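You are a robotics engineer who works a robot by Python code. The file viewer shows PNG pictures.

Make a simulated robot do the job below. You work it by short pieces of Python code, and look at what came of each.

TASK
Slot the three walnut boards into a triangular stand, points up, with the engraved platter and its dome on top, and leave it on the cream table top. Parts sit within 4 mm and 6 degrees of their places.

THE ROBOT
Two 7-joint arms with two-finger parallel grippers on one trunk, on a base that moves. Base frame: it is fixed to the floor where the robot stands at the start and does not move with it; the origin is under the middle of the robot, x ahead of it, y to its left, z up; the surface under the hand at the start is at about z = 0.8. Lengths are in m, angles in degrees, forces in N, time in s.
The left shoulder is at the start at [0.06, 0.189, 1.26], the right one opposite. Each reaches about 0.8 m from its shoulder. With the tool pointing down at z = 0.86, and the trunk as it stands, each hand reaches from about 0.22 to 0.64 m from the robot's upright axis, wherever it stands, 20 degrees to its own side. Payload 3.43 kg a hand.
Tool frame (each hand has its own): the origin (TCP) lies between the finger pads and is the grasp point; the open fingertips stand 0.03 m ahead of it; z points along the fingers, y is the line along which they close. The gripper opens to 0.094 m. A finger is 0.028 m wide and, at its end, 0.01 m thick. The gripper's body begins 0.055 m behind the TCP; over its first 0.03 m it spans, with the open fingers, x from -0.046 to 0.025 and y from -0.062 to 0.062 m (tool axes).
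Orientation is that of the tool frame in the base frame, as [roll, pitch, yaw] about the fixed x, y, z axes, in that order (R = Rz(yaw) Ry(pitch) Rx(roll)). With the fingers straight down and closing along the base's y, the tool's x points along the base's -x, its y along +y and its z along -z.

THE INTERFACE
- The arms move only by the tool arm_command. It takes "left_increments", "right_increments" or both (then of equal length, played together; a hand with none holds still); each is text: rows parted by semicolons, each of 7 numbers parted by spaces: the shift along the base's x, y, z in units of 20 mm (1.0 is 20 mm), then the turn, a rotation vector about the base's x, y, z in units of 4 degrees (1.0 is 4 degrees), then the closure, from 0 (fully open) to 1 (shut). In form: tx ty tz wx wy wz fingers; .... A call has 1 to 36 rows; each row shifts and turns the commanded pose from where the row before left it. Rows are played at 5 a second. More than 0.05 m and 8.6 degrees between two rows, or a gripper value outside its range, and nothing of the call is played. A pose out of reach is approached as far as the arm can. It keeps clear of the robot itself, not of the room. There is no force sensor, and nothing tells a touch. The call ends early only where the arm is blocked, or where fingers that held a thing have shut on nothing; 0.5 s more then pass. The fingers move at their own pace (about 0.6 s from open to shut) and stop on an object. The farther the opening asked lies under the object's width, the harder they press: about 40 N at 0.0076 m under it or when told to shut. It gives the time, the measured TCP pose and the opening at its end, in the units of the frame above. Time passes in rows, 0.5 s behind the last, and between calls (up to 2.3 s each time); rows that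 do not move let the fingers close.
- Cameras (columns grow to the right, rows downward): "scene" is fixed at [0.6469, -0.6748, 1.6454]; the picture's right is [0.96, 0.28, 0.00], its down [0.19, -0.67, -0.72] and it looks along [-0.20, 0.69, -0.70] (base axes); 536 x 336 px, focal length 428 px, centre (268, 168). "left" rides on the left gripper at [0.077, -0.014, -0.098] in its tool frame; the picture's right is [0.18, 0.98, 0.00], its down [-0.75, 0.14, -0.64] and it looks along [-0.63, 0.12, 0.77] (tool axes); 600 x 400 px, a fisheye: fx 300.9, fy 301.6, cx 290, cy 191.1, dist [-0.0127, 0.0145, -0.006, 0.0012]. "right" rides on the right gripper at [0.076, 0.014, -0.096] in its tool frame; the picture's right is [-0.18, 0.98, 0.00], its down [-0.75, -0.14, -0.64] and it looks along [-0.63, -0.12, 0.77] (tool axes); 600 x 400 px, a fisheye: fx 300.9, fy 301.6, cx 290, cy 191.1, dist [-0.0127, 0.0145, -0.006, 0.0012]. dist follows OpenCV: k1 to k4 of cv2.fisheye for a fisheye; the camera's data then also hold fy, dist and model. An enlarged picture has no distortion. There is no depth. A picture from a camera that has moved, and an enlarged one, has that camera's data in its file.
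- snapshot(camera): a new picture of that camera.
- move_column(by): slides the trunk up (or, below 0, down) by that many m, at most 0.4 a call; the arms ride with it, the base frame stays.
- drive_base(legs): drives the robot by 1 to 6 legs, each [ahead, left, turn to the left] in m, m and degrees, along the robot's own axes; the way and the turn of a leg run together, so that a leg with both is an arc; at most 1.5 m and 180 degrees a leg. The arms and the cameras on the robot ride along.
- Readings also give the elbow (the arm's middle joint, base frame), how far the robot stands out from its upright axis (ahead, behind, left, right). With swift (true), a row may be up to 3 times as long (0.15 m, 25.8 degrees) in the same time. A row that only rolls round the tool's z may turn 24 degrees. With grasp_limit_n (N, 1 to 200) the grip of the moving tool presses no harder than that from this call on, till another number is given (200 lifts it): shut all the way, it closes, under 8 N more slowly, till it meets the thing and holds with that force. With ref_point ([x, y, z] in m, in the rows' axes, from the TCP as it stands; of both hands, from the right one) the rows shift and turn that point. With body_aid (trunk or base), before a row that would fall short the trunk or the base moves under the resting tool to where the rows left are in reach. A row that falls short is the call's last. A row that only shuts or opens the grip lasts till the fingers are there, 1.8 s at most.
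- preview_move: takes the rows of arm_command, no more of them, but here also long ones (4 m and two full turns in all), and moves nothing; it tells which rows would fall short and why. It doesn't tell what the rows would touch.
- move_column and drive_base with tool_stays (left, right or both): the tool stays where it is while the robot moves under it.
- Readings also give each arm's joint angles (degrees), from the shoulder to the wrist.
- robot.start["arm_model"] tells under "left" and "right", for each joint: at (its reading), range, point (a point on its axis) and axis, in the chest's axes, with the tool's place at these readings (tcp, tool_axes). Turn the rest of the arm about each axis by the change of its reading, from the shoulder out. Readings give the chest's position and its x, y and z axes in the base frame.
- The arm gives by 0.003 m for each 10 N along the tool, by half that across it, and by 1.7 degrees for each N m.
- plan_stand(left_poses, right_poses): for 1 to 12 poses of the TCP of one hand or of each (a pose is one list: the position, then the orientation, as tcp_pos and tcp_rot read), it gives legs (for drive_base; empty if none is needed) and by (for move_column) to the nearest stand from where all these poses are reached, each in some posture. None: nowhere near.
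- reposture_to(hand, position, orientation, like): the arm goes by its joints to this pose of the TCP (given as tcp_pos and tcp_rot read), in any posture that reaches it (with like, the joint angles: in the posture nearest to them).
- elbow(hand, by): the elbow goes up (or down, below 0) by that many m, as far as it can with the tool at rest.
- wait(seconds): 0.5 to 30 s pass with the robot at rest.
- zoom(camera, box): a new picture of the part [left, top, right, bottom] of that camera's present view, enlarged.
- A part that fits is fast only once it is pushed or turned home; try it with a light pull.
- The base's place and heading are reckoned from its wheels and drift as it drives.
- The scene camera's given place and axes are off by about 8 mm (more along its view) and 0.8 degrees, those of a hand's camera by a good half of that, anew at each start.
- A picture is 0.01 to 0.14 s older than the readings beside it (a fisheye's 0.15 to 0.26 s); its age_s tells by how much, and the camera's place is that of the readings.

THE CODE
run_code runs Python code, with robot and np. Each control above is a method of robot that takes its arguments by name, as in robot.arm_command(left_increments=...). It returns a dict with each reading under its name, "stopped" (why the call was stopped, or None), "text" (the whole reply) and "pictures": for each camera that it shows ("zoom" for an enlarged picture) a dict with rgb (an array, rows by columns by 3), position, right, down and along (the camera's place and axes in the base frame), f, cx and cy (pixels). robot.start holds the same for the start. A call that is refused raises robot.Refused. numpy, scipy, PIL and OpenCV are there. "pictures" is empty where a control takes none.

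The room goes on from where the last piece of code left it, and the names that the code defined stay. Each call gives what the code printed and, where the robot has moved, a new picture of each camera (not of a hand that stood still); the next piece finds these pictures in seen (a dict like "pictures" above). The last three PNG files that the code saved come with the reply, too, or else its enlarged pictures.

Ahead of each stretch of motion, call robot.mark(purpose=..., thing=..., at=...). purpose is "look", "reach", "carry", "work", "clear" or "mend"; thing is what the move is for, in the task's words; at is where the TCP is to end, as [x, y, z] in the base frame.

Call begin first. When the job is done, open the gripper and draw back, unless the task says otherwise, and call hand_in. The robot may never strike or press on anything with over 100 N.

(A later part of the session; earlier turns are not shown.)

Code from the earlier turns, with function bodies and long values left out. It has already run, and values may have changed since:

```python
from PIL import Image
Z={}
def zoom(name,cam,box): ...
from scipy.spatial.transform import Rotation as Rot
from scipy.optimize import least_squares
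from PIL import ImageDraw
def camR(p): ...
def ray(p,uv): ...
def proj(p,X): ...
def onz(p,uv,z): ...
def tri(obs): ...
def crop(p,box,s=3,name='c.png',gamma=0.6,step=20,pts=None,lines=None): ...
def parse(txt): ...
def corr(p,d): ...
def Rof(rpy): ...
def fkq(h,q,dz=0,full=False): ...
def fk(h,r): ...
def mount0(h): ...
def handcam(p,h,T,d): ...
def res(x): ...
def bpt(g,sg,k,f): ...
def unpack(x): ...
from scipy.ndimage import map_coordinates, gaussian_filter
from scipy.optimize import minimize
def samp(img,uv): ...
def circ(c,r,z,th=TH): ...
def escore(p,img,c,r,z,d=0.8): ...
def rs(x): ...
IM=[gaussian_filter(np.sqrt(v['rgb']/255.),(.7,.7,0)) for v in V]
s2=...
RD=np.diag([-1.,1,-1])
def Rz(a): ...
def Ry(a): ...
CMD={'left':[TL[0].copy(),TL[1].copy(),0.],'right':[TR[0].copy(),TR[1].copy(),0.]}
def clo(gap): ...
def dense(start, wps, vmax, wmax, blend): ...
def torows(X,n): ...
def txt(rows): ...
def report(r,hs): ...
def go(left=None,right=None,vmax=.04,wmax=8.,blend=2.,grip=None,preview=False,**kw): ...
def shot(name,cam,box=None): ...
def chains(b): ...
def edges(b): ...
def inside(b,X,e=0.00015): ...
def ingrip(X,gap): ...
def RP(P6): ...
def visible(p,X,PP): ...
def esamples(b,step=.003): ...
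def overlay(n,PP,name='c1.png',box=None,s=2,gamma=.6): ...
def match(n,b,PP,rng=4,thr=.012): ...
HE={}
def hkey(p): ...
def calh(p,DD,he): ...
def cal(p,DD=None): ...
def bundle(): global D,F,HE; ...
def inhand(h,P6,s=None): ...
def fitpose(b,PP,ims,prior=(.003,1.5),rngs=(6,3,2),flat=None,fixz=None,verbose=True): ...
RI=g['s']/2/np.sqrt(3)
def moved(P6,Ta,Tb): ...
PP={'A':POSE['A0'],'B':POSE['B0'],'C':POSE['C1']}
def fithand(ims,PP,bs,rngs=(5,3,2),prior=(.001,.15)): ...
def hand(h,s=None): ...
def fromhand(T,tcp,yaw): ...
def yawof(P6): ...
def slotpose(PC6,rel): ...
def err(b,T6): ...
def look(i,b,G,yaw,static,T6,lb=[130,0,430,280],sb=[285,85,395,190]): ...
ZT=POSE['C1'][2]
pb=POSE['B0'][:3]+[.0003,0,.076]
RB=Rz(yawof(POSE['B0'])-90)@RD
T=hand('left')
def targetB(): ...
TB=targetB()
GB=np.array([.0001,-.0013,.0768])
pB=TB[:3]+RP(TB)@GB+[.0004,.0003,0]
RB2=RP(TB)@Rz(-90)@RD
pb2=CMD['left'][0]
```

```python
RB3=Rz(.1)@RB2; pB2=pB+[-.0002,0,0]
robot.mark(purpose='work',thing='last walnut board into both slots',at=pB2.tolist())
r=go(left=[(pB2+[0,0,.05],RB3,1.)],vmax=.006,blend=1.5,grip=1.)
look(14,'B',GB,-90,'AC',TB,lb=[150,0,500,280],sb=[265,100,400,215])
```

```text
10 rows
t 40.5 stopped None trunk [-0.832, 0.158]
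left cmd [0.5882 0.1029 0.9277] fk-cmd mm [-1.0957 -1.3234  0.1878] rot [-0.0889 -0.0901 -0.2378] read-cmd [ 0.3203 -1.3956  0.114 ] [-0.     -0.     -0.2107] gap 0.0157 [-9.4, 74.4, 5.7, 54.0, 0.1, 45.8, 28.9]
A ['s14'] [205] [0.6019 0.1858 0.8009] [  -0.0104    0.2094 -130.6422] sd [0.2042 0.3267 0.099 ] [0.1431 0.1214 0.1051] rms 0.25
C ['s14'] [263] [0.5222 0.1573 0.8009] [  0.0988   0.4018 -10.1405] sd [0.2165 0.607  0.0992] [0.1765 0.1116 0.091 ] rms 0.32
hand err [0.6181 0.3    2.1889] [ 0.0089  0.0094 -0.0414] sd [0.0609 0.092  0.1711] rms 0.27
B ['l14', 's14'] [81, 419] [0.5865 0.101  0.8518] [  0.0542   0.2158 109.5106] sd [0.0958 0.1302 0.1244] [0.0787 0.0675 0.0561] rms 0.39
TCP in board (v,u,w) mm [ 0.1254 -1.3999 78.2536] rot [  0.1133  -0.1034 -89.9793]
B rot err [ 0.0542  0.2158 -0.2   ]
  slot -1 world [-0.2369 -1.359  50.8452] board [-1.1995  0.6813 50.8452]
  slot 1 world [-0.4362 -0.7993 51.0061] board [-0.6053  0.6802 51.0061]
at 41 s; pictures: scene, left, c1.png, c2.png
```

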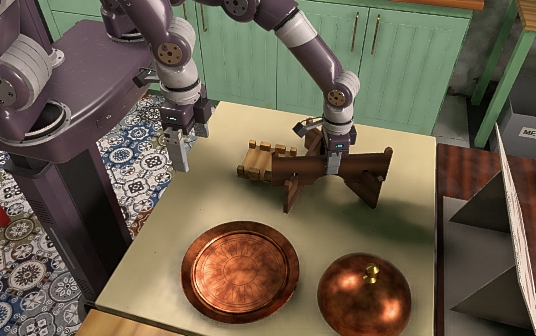

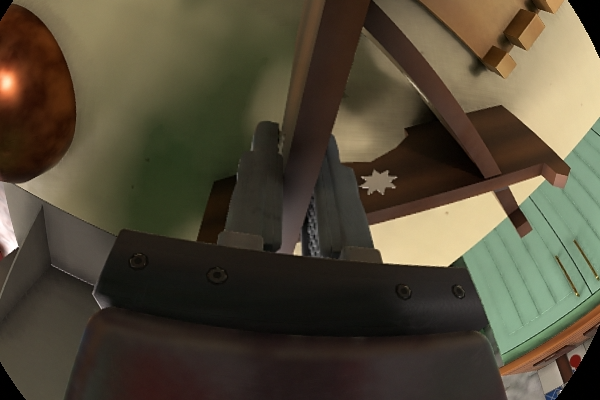

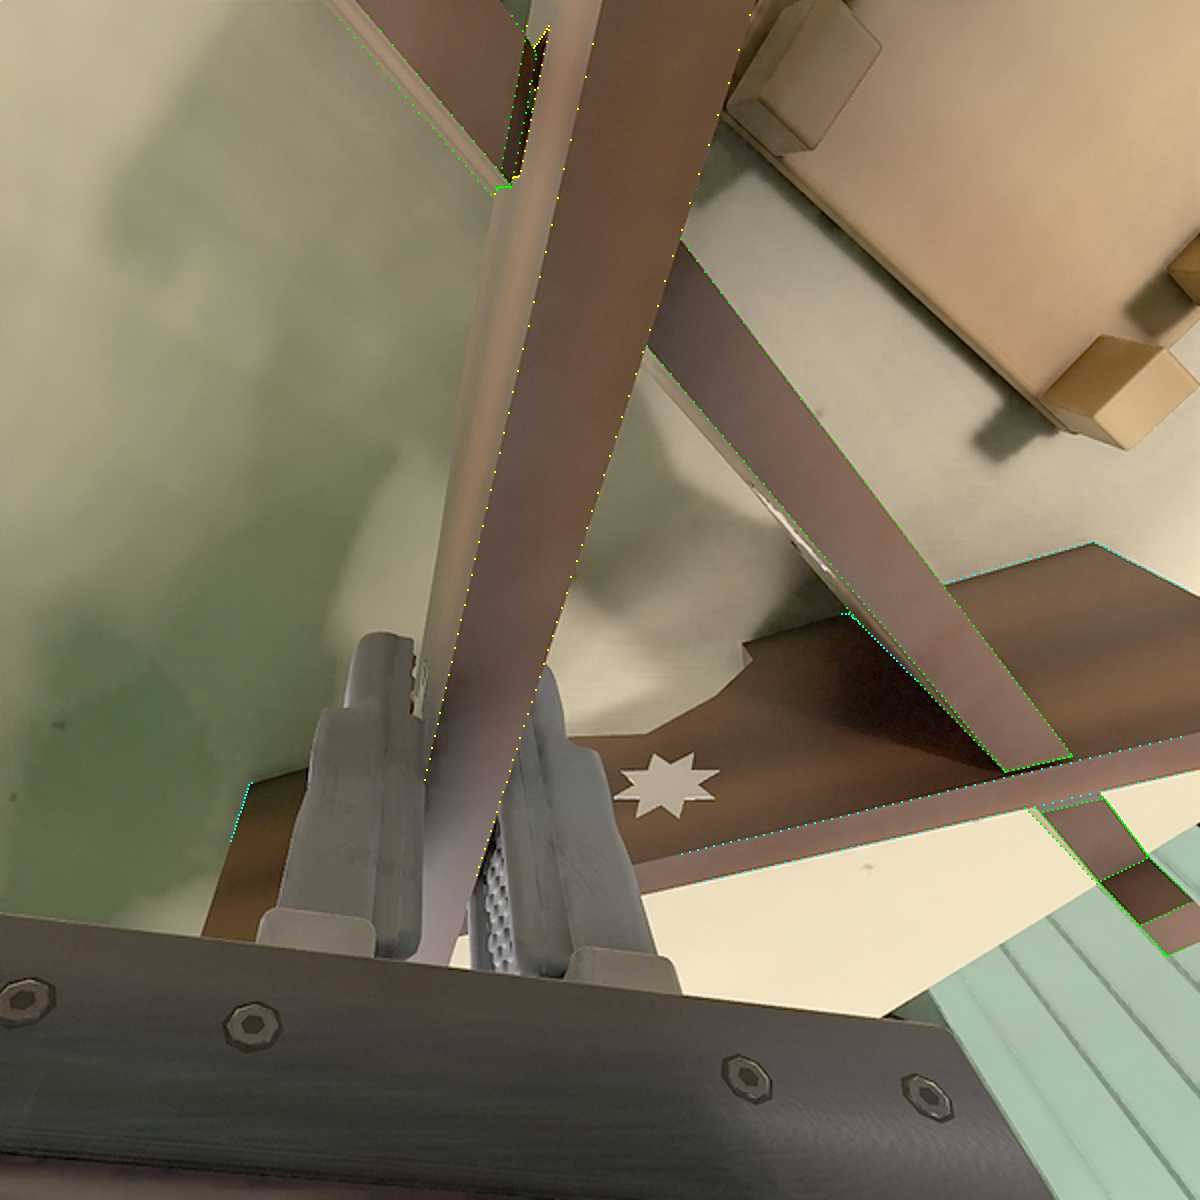

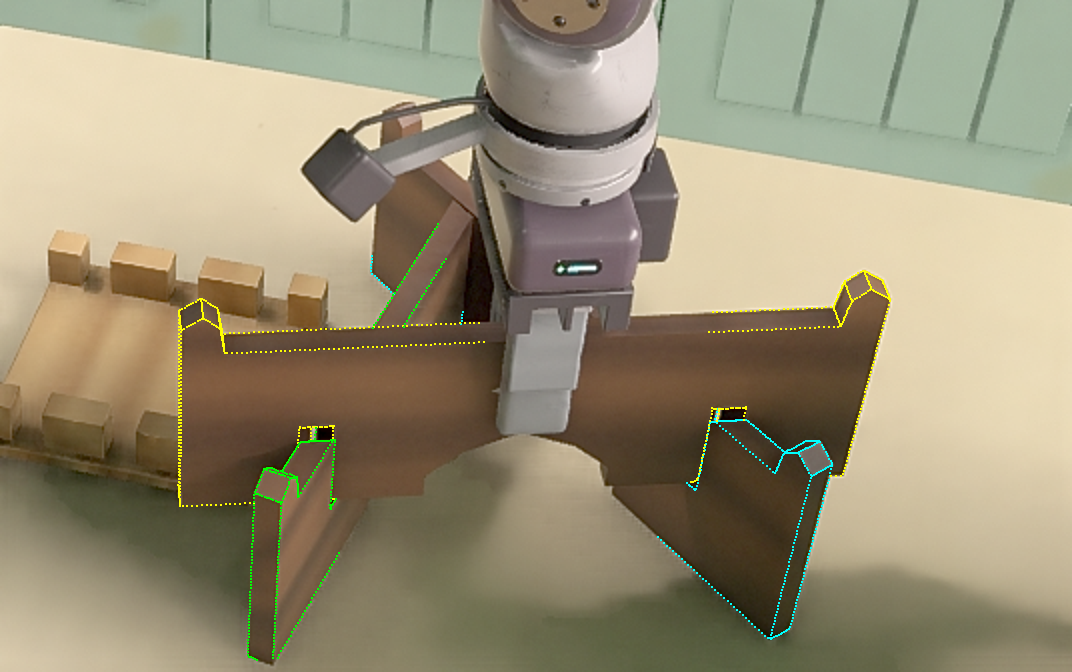

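```python
RB4=Rz(.15)@RB3; pB3=pB2+[.0003,.0006,0]
r=go(left=[(pB3+[0,0,.046],RB4,1.),(pB3+[0,0,-.0025],RB4,1.)],vmax=.005,blend=1.5)
look(15,'B',GB,-90,'AC',TB,lb=[150,0,500,280],sb=[265,105,400,215])
```

```text
12 rows
t 43.1 stopped None trunk [-0.832, 0.158]
left cmd [0.5885 0.1035 0.8752] fk-cmd mm [ 0.1137 -2.1715  2.2501] rot [-0.1048 -0.1887  0.0128] read-cmd [ 0.3203 -3.9956  1.914 ] [-0.188  -0.0682 -0.0607] gap 0.0157 [-9.4, 83.9, 4.4, 46.2, 0.1, 45.3, 29.3]
A ['s15'] [292] [0.6021 0.1845 0.8009] [  -0.0166    0.0478 -130.2926] sd [0.1693 0.2649 0.0984] [0.1223 0.1022 0.06  ] rms 0.33
C ['s15'] [223] [0.5222 0.1562 0.8009] [  0.211    0.0735 -10.4105] sd [0.3101 0.6231 0.0992] [0.18   0.1144 0.1344] rms 0.35
hand err [-0.7904  0.1817  0.4426] [ 0.0915  0.1413 -0.0397] sd [0.0328 0.0789 0.1854] rms 0.27
B ['l15', 's15'] [73, 399] [0.5866 0.1009 0.8006] [ -0.1313  -0.0286 109.8565] sd [0.0993 0.1559 0.1324] [0.1018 0.0701 0.0547] rms 0.35
TCP in board (v,u,w) mm [ 0.2502 -1.5169 77.3015] rot [ -0.057    0.0914 -89.9228]
B rot err [-0.1313 -0.0286  0.1458]
  slot -1 world [-0.2482 -1.008  -0.1174] board [-0.8652  0.5736 -0.1174]
  slot 1 world [-0.1014 -1.4148 -0.5071] board [-1.2977  0.5726 -0.5071]
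at 43 s; pictures: scene, left, c1.png, c2.png
```

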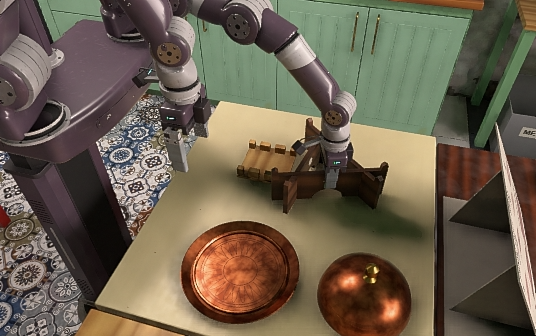

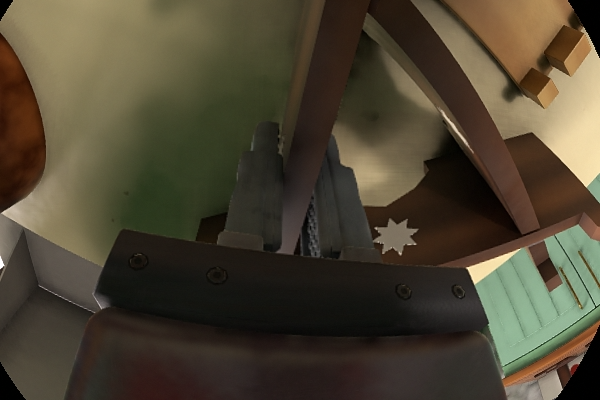

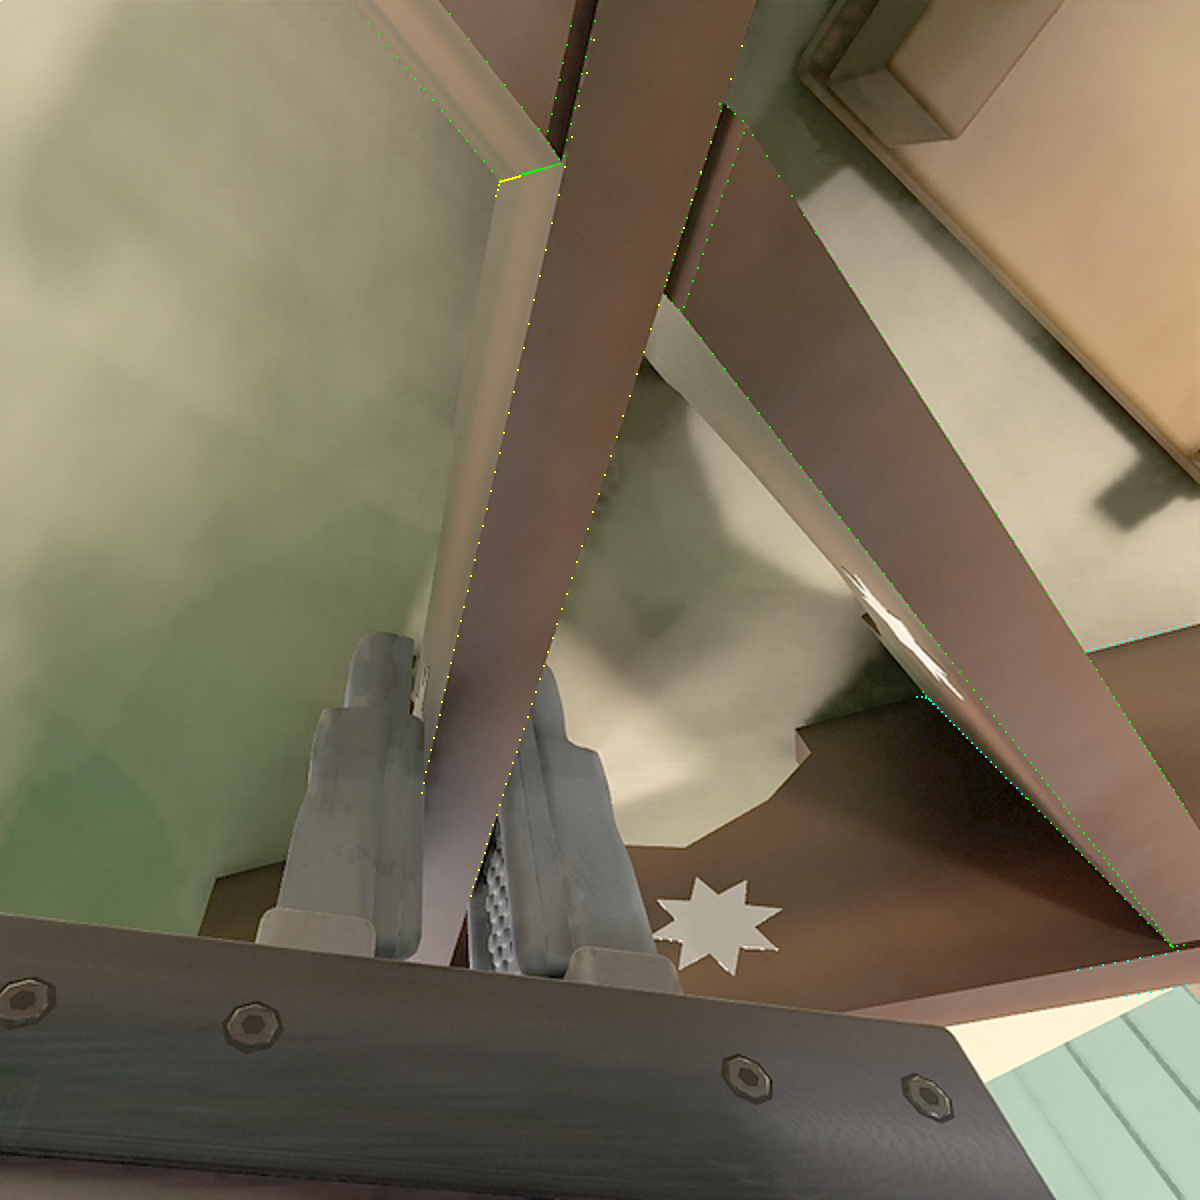

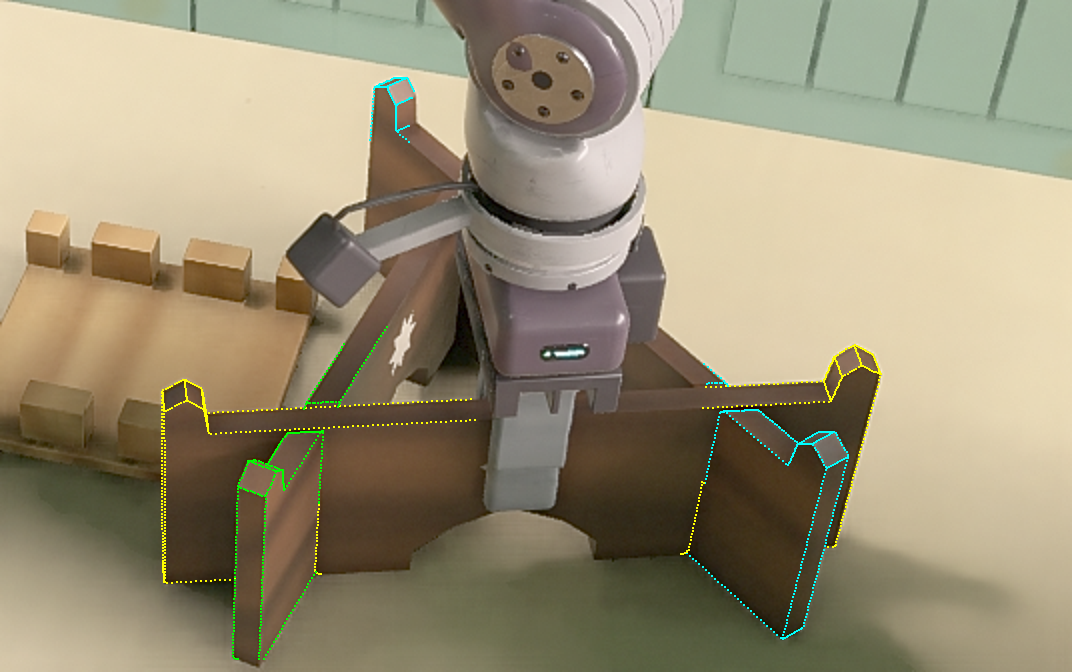

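```python
V=[cal(Z[n]) for n in('r_c','sp1','l_p')]
s2=minimize(lambda x:-sum(escore(v,im,x[:2],x[2],x[3]) for v,im in zip(V,IM)),s2.x,method='Nelder-Mead',options=dict(initial_simplex=np.r_[[s2.x],s2.x+np.eye(4)*.0005],xatol=1e-5)); print(s2.x)
PC=s2.x[:2]; RH=Rz(-10)@RD; e=Rz(-10)[:,1]; RG=.1165
pl=np.r_[PC,0]+RG*e; pr=np.r_[PC,0]-RG*e; cg=clo(.048)
robot.mark(purpose='clear',thing='last walnut board',at=[pB3[0],pB3[1],.975])
r=robot.arm_command(left_increments='0 0 0 0 0 0 %.3f'%cg); CMD['left'][2]=cg; report(r,['left'])
robot.mark(purpose='reach',thing='engraved platter',at=(pl+[0,0,.835]).tolist())
r=go(left=[(np.r_[pB3[:2],.985],RB4,cg),(pl+[0,0,.985],RH,cg),(pl+[0,0,.865],RH,cg)],right=[(pr+[0,0,.96],RH,cg),(pr+[0,0,.865],RH,cg)],vmax=.028,blend=2.5,grip=cg)
shot('s16','scene',[275,105,400,215]); shot('l16','left',[130,0,450,260]); shot('r16','right',[130,0,450,260])
```

```text
[ 0.4408 -0.1787  0.1329  0.8161]
t 43.9 stopped None trunk [-0.832, 0.158]
left cmd [0.5885 0.1035 0.8752] fk-cmd mm [-0.5269 -2.0646 -0.1702] rot [-0.1045 -0.1887  0.013 ] read-cmd [-0.0797 -1.5956 -1.086 ] [-0.188  -0.0682 -0.0607] gap 0.0478 [-9.4, 84.2, 4.4, 46.1, 0.1, 45.1, 29.3]
19 rows
t 48.7 stopped None trunk [-0.832, 0.158]
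left cmd [ 0.4611 -0.0639  0.865 ] fk-cmd mm [-0.9056 -1.8309 -1.2392] rot [-0.0022 -0.0024  0.0031] read-cmd [ 1.4442 -1.6743 -1.6   ] [-0.   0.   0.1] gap 0.0478 [-32.5, 70.8, 16.0, 63.6, 0.0, 29.6, 22.5]
right cmd [ 0.4206 -0.2934  0.865 ] fk-cmd mm [-2.0633  1.3181 -0.207 ] rot [-0.0411 -0.1864  0.104 ] read-cmd [ 1.1042  0.4859 -0.7   ] [-0.0346 -0.197   0.1   ] gap 0.0502 [16.1, 57.2, 25.8, 87.9, 0.1, 8.9, -6.3]
at 49 s; pictures: scene, right, left, 104_zoom.png, 105_zoom.png, 106_zoom.png
```

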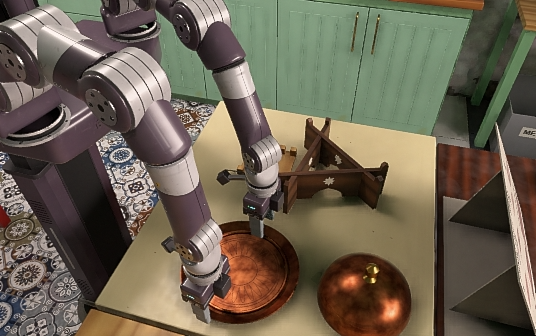

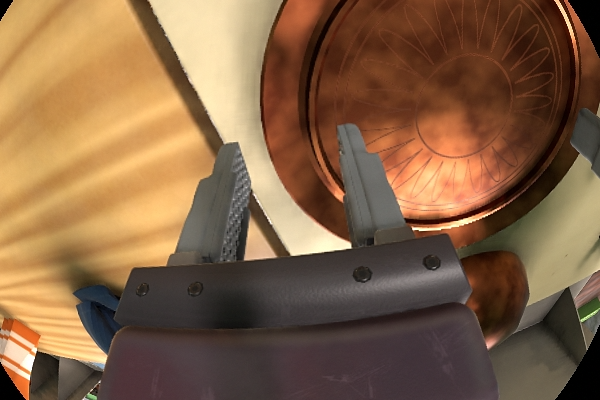

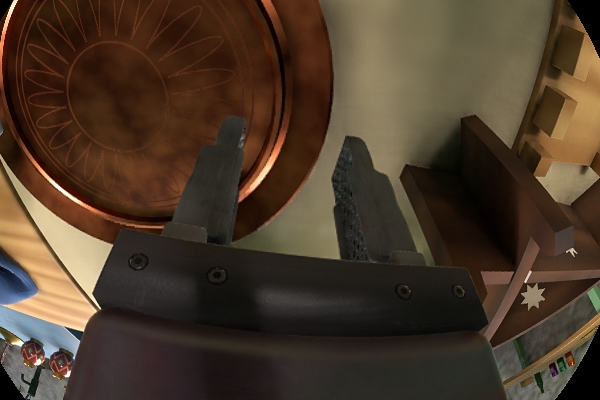

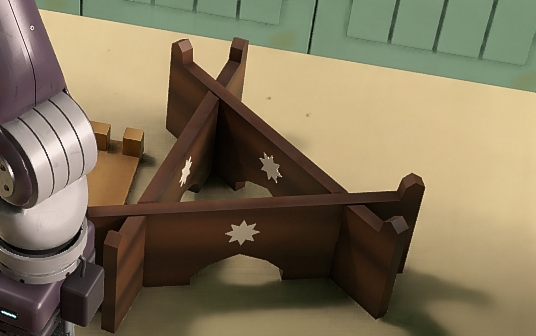

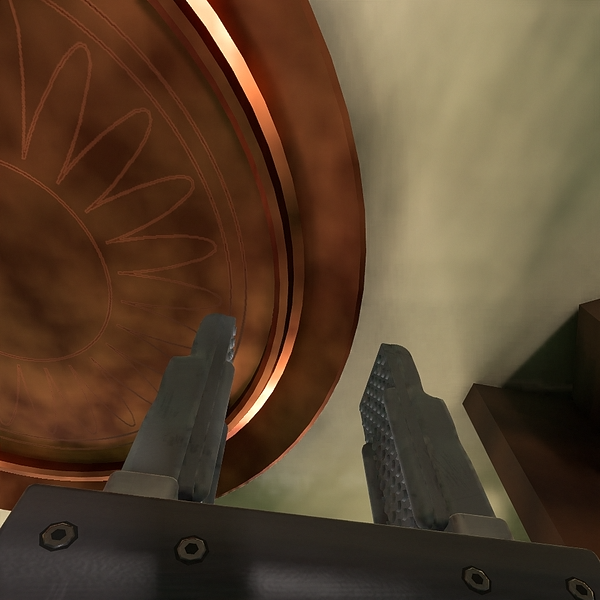

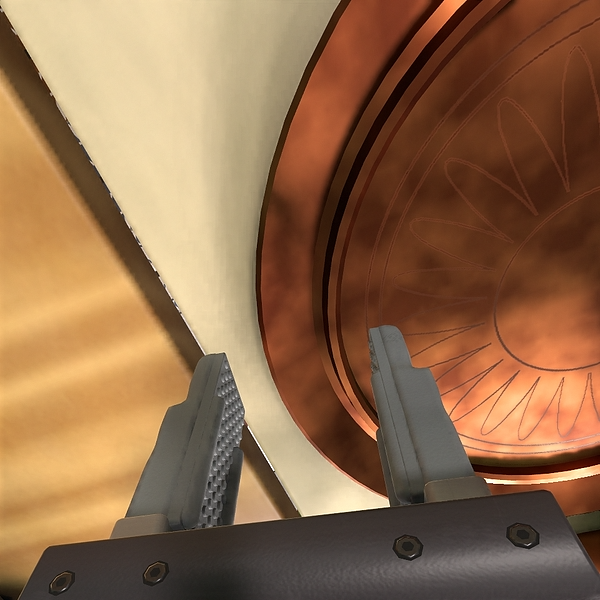

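```python
for b in 'ABC': PP[b]=fitpose(b,PP,['s16'],prior=(.002,1),rngs=(4,2),fixz=ZT,flat=.05)
cs=[PP[b][:3]+RI*RP(PP[b])[:,0] for b in 'ABC']; print(np.array(cs)); SC=np.mean(cs,0)
CIR=[(.1329,.0152,'e'),(.038,.004,'l'),(.0842,.004,'l'),(.0902,.004,'l')]
def fitplat(ims,P6,rngs=(8,4,2),tilt=.05,cir=None,name=None,occ={}):
    cir=cir or CIR; P6=np.array(P6,float); P0=P6.copy(); C={n:cal(Z[n]) for n in ims}; th=np.linspace(0,2*np.pi,300,endpoint=False)
    for rg in rngs:
        M=[]
        for n in ims:
            p=C[n]
            if 'sm' not in Z[n]: Z[n]['sm']=gaussian_filter((p['rgb']/255.)**.75,(.8,.8,0))
            im=Z[n]['sm']
            for r_,h,k in cir:
                Xl=circ((0,0),r_,h,th); X=Xl@RP(P6).T+P6[:3]; a=proj(p,X); t=np.roll(a,-1,0)-np.roll(a,1,0); t/=np.linalg.norm(t,axis=1)[:,None]; m=visible(p,X,occ)
                if m.sum()<3: continue
                Xl,a,t=Xl[m],a[m],t[m]; nn=np.c_[t[:,1],-t[:,0]]; ds=np.arange(-rg,rg+.01,.25)
                f=lambda d: sum(samp(im,a+d*nn+j*t) for j in(-1.5,0,1.5))/3
                S=np.stack([np.linalg.norm(f(d+.5)-f(d-.5) if k=='e' else f(d)-(f(d+2.5)+f(d-2.5))/2,axis=1) for d in ds],1)
                i=(S*np.exp(-.5*(ds/rg)**2)).argmax(1); ok=(S[np.arange(len(i)),i]>.015)&(i>0)&(i<len(ds)-1)
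                M.append((n,r_,Xl[ok],(a+ds[i][:,None]*nn)[ok],nn[ok]))
        er=lambda x,m: ((proj(C[m[0]],m[2]@RP(x).T+x[:3])-m[3])*m[4]).sum(1)
        def rs(x):
            e=np.concatenate([er(x,m) for m in M if len(m[2])])/(rg/4)
            return np.r_[.5*np.sign(e)*np.sqrt(np.log1p(e**2/2)*2),(x[:3]-P0[:3])/.005,x[3:5]/np.radians(tilt),x[5]/.001]
        s=least_squares(rs,P6,x_scale=.001); P6=s.x
    print(ims,P6[:3],np.degrees(P6[3:5]),'rms %.2f'%np.sqrt(np.mean(s.fun**2)),[(m[1],len(m[2]),round(float(np.median(er(P6,m))),2)) for m in M if len(m[2])])
    if name:
        p=C[ims[0]]; H,W=p['rgb'].shape[:2]; crop(p,(0,0,W,H),2,name,step=0); I=Image.open(name); d=ImageDraw.Draw(I)
        for r_,h,k in cir:
            for x,y in proj(p,circ((0,0),r_,h)@RP(P6).T+P6[:3])*2: d.rectangle([x-.5,y-.5,x+.5,y+.5],fill='cyan')
        I.save(name)
    return P6
shot('l16f','left'); shot('r16f','right')
for h,ims,nm in(('left',['l16','l16f'],'c1.png'),('right',['r16','r16f'],'c2.png')):
    Q=fitplat(ims,np.r_[PC,ZT,0,0,0],cir=CIR[:2],rngs=(12,6,3)); Q=fitplat(ims,Q,rngs=(3,2),name=nm)
    print(h,'TCP from platter base, hand axes',Rz(-10).T@(hand(h)[0]-Q[:3])*1000)
```

```text
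A ['s16'] [484] [0.6021 0.1843 0.8009] [   0.0046    0.0096 -130.2743] sd [0.081  0.1592 0.0985] [0.0439 0.0395 0.0383] rms 0.28
B ['s16'] [289] [0.5867 0.1004 0.8009] [  0.0039  -0.0061 109.986 ] sd [0.0954 0.1687 0.0991] [0.0495 0.0474 0.0834] rms 0.28
C ['s16'] [357] [0.5222 0.1553 0.8009] [  0.0069   0.0087 -10.2984] sd [0.0862 0.1869 0.0992] [0.0425 0.0471 0.0386] rms 0.30
[[0.5704 0.1469 0.8009]
 [0.5699 0.1465 0.8009]
 [0.5704 0.1466 0.8009]]
['l16', 'l16f'] [ 0.4397 -0.1773  0.7994] [-0.0149  0.0045] rms 0.34 [(0.1329, 65, 0.29), (0.038, 148, 0.15), (0.1329, 77, -0.14), (0.038, 300, -0.05)]
['l16', 'l16f'] [ 0.4398 -0.1774  0.7992] [ 0.0427 -0.0569] rms 0.42 [(0.1329, 58, 0.49), (0.038, 149, 0.17), (0.0842, 73, 0.23), (0.0902, 57, -0.31), (0.1329, 77, -0.04), (0.038, 300, 0.01), (0.0842, 157, -0.17), (0.0902, 137, -0.25)]
left TCP from platter base, hand axes [  0.6186 113.4546  64.5854]
['r16', 'r16f'] [ 0.4395 -0.1767  0.8013] [ 0.017  -0.0209] rms 0.26 [(0.1329, 68, -0.01), (0.038, 148, 0.22), (0.1329, 85, -0.0), (0.038, 290, 0.0)]
['r16', 'r16f'] [ 0.4396 -0.1767  0.8012] [ 0.0049 -0.0545] rms 0.37 [(0.1329, 66, 0.01), (0.038, 148, 0.23), (0.0842, 88, 0.01), (0.0902, 61, -0.49), (0.1329, 85, 0.01), (0.038, 274, 0.0), (0.0842, 172, 0.02), (0.0902, 133, -0.22)]
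right TCP from platter base, hand axes [  -0.6747 -117.3068   63.5478]
at 49 s; pictures: c1.png, c2.png
```

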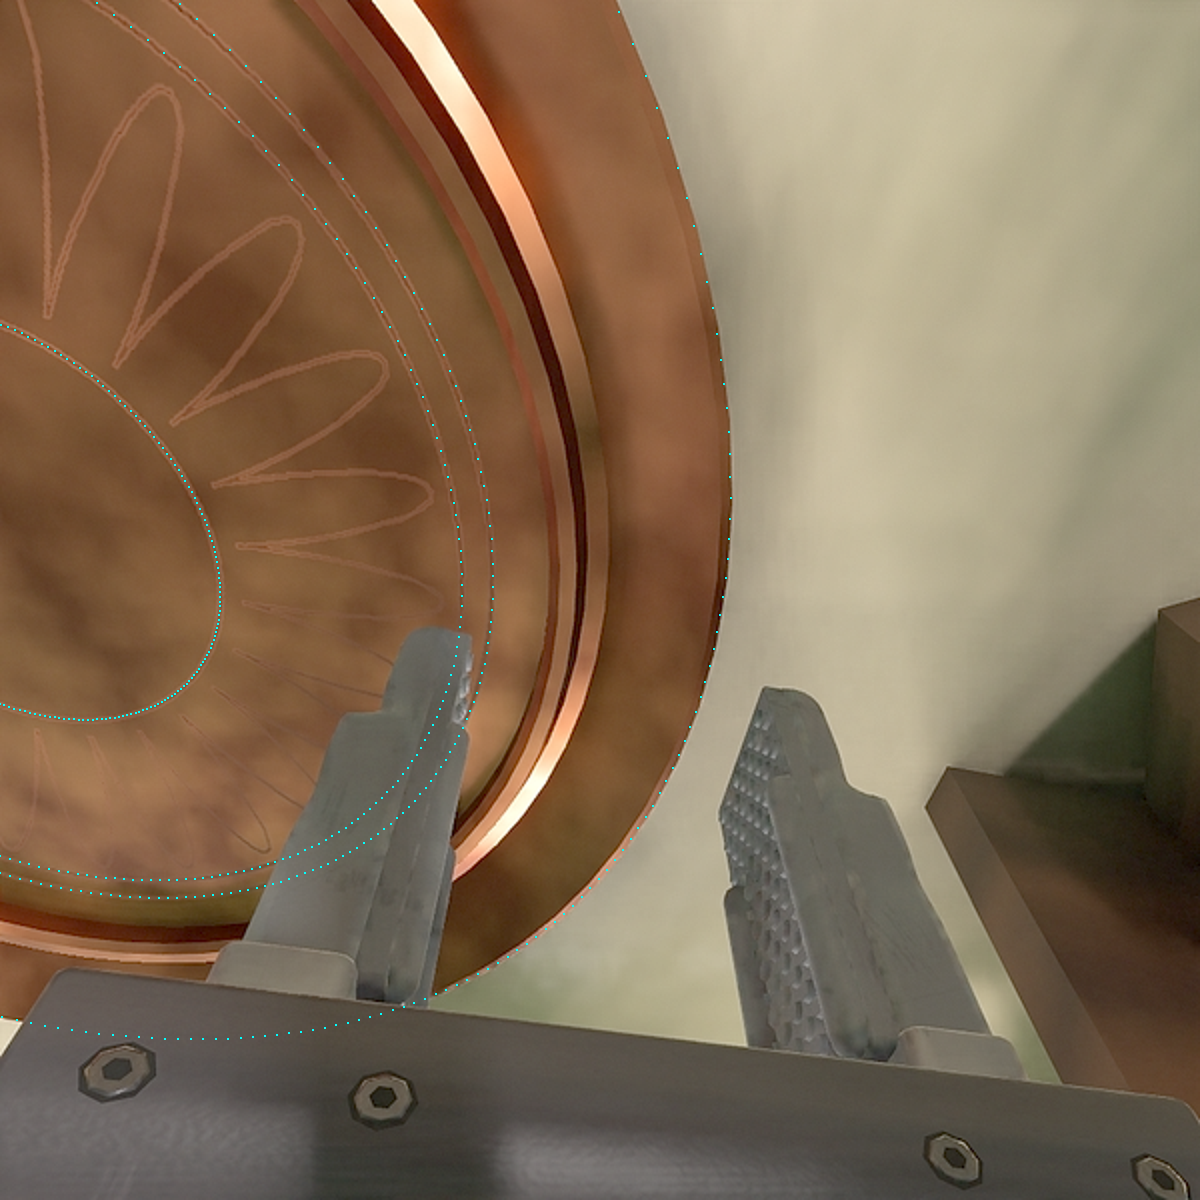

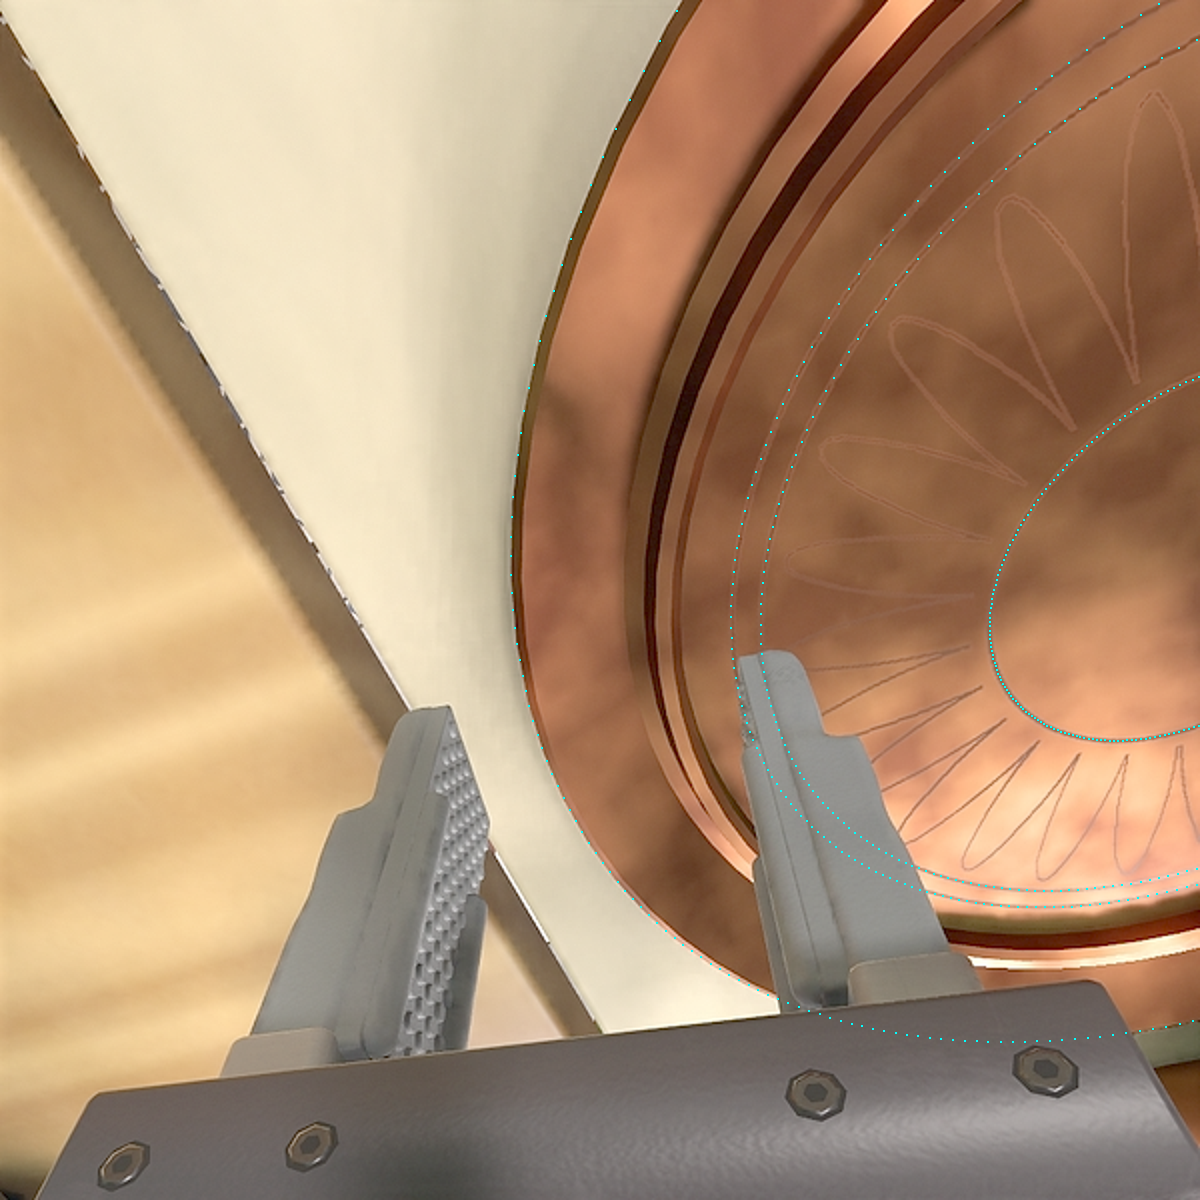

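```python
pl2=pl+Rz(-10)@[-.0005,.0025,.835]; pr2=pr+Rz(-10)@[.0005,.0008,.8356]
r=go(left=[(pl2,RH,cg)],right=[(pr2,RH,cg)],vmax=.008,blend=2.5,grip=cg)
QP={}
def lookplat(i,guess,tilt=.05,occ={}):
    for h,nm in(('left','c1.png'),('right','c2.png')):
        ims=[h[0]+str(i),h[0]+str(i)+'f']; shot(ims[0],h,[160,0,420,240]); shot(ims[1],h)
        Q=fitplat(ims,np.r_[guess,0,0,0],cir=CIR[:2],rngs=(16,10,6,3),tilt=tilt); Q=fitplat(ims,Q,rngs=(3,2),name=nm,tilt=tilt); QP[h]=Q
        print(h,'TCP from platter base, hand axes',Rz(-10).T@RP(Q).T@(hand(h)[0]-Q[:3])*1000)
lookplat(17,[.4397,-.177,.8003])
```

```text
7 rows
t 51.3 stopped None trunk [-0.832, 0.158]
left cmd [ 0.461  -0.0614  0.835 ] fk-cmd mm [-0.2379 -1.8296  0.4528] rot [-0.0555 -0.0871  0.0031] read-cmd [ 0.8025 -2.2232 -0.6   ] [-0.   0.   0.1] gap 0.0478 [-32.2, 75.9, 15.5, 59.7, 0.0, 28.8, 22.2]
right cmd [ 0.4212 -0.2927  0.8356] fk-cmd mm [-1.197   1.5895  0.4422] rot [-0.0285 -0.1899  0.1048] read-cmd [ 0.6729  0.4849 -1.    ] [-0.0174 -0.0985  0.    ] gap 0.0502 [15.9, 62.5, 25.8, 83.5, 0.2, 8.0, -6.2]
['l17', 'l17f'] [ 0.4399 -0.1766  0.7996] [-0.0067 -0.0081] rms 0.24 [(0.1329, 46, 0.14), (0.038, 26, -0.07), (0.1329, 55, -0.29), (0.038, 277, -0.02)]
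['l17', 'l17f'] [ 0.4399 -0.1766  0.7996] [-0.0108 -0.0229] rms 0.33 [(0.1329, 47, 0.03), (0.038, 23, -0.05), (0.0842, 37, 1.0), (0.0902, 35, 0.25), (0.1329, 53, -0.25), (0.038, 277, 0.0), (0.0842, 68, -0.24), (0.0902, 54, 0.0)]
left TCP from platter base, hand axes [  0.8517 115.2841  35.8357]
['r17', 'r17f'] [ 0.4398 -0.1771  0.7997] [ 0.0199 -0.0239] rms 0.16 [(0.1329, 52, -0.02), (0.038, 45, -0.02), (0.1329, 76, 0.1), (0.038, 285, 0.0)]
['r17', 'r17f'] [ 0.4398 -0.1771  0.7997] [ 0.0195 -0.0504] rms 0.33 [(0.1329, 52, 0.0), (0.038, 45, -0.02), (0.0842, 39, 0.46), (0.0902, 41, 0.22), (0.1329, 76, 0.11), (0.038, 285, 0.0), (0.0842, 114, 0.01), (0.0902, 113, -0.24)]
right TCP from platter base, hand axes [   0.3414 -115.6505   36.4378]
at 51 s; pictures: scene, right, left, c1.png, c2.png
```

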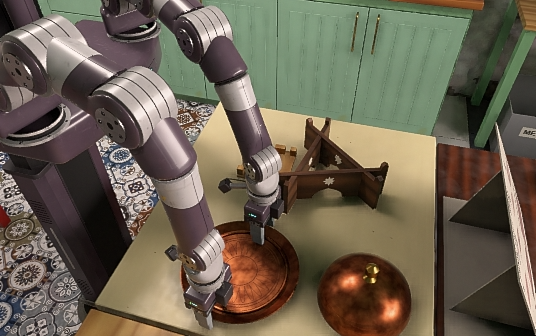

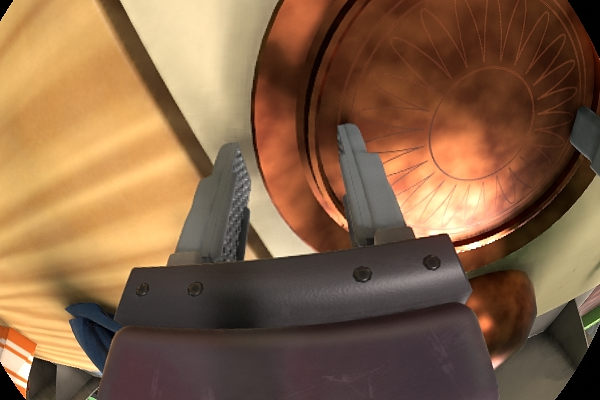

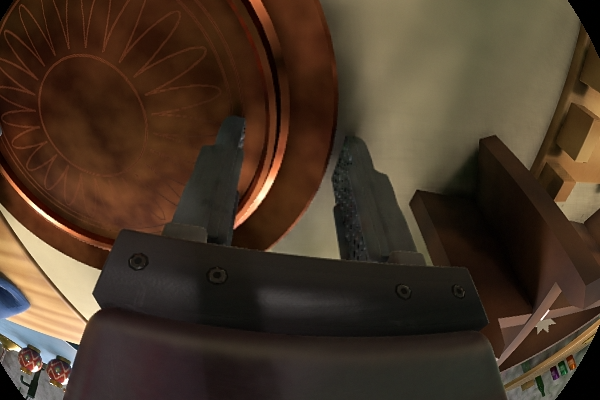

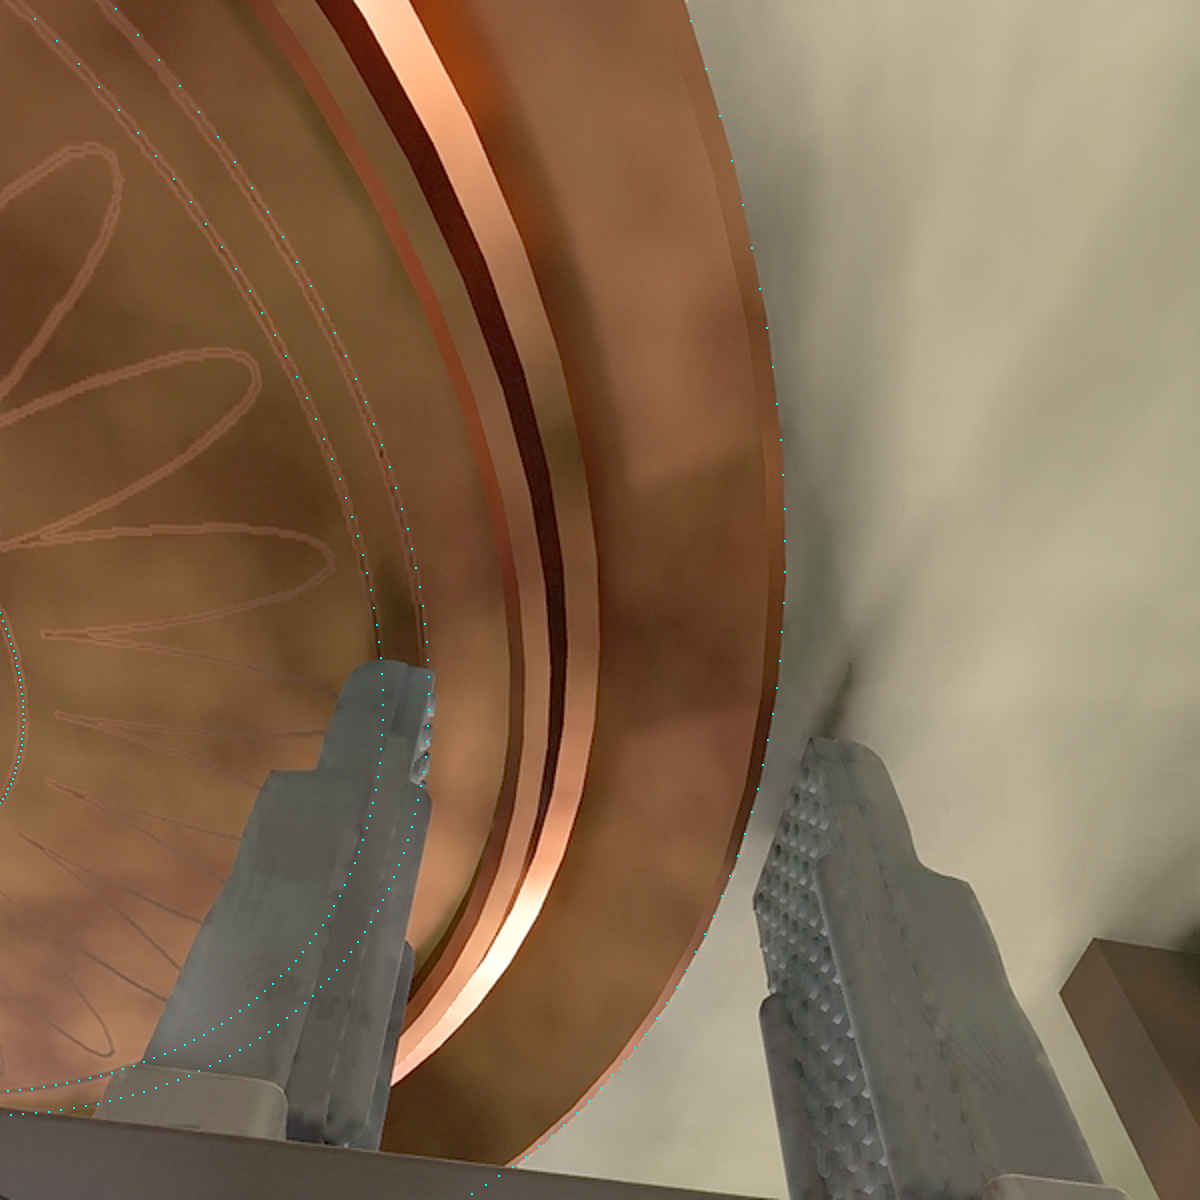

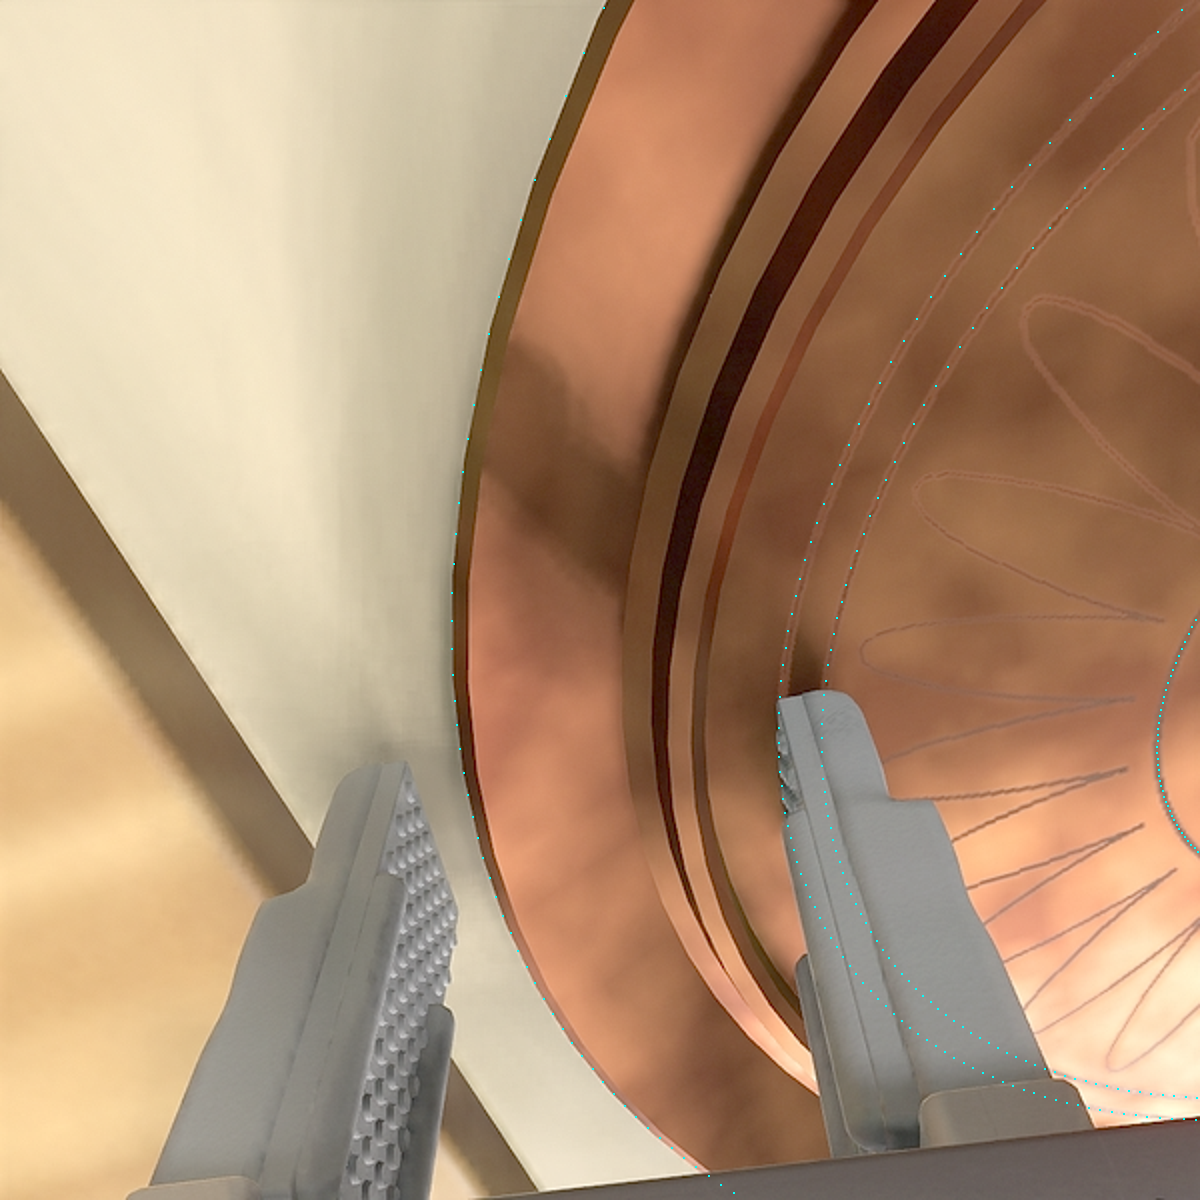

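```python
pl3=pl2+Rz(-10)@[-.0005,.0013,-.002]; pr3=pr2+Rz(-10)@[0,-.001,-.0025]
r=go(left=[(pl3,RH,clo(.042))],right=[(pr3,RH,clo(.042))],vmax=.002,blend=1,grip=1.)
lookplat(18,[.4398,-.177,.7997])
```

```text
3 rows
t 52.9 stopped None trunk [-0.832, 0.158]
left cmd [ 0.4607 -0.06    0.833 ] fk-cmd mm [ 0.1633 -2.948   0.5446] rot [-0.4341  0.03    0.3048] read-cmd [ 0.5691 -2.8902  0.1   ] [-0.4755  0.1841  0.3004] gap 0.0317 [-32.0, 76.2, 15.5, 59.5, 0.8, 28.6, 21.6]
right cmd [ 0.4211 -0.2937  0.8331] fk-cmd mm [-0.6825  1.3342  0.8571] rot [ 0.4311 -0.1285 -0.064 ] read-cmd [ 0.7465  0.6697 -1.    ] [ 0.5098  0.0117 -0.0004] gap 0.0318 [16.3, 63.0, 25.7, 82.9, 3.1, 8.4, -9.3]
['l18', 'l18f'] [ 0.4412 -0.178   0.7997] [-0.0047 -0.0066] rms 0.18 [(0.1329, 35, 0.11), (0.1329, 42, -0.3), (0.038, 275, -0.02)]
['l18', 'l18f'] [ 0.4412 -0.178   0.7997] [-0.0002 -0.0271] rms 0.35 [(0.1329, 35, 0.22), (0.0842, 43, 1.0), (0.0902, 35, 0.24), (0.1329, 40, -0.13), (0.038, 275, -0.0), (0.0842, 75, -0.25), (0.0902, 56, 0.01)]
left TCP from platter base, hand axes [ -0.5958 116.7476  33.8331]
['r18', 'r18f'] [ 0.4411 -0.1778  0.7999] [ 0.0377 -0.0348] rms 0.19 [(0.1329, 38, -0.21), (0.038, 38, 0.21), (0.1329, 63, 0.04), (0.038, 286, 0.23)]
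['r18', 'r18f'] [ 0.4411 -0.1778  0.7999] [ 0.0557 -0.0757] rms 0.35 [(0.1329, 38, -0.19), (0.038, 38, 0.24), (0.0842, 45, -0.25), (0.0902, 40, 0.24), (0.1329, 63, 0.03), (0.038, 285, 0.02), (0.0842, 142, 0.02), (0.0902, 113, -0.25)]
right TCP from platter base, hand axes [  -0.4698 -116.3466   34.1741]
at 53 s; pictures: scene, right, left, c1.png, c2.png
```

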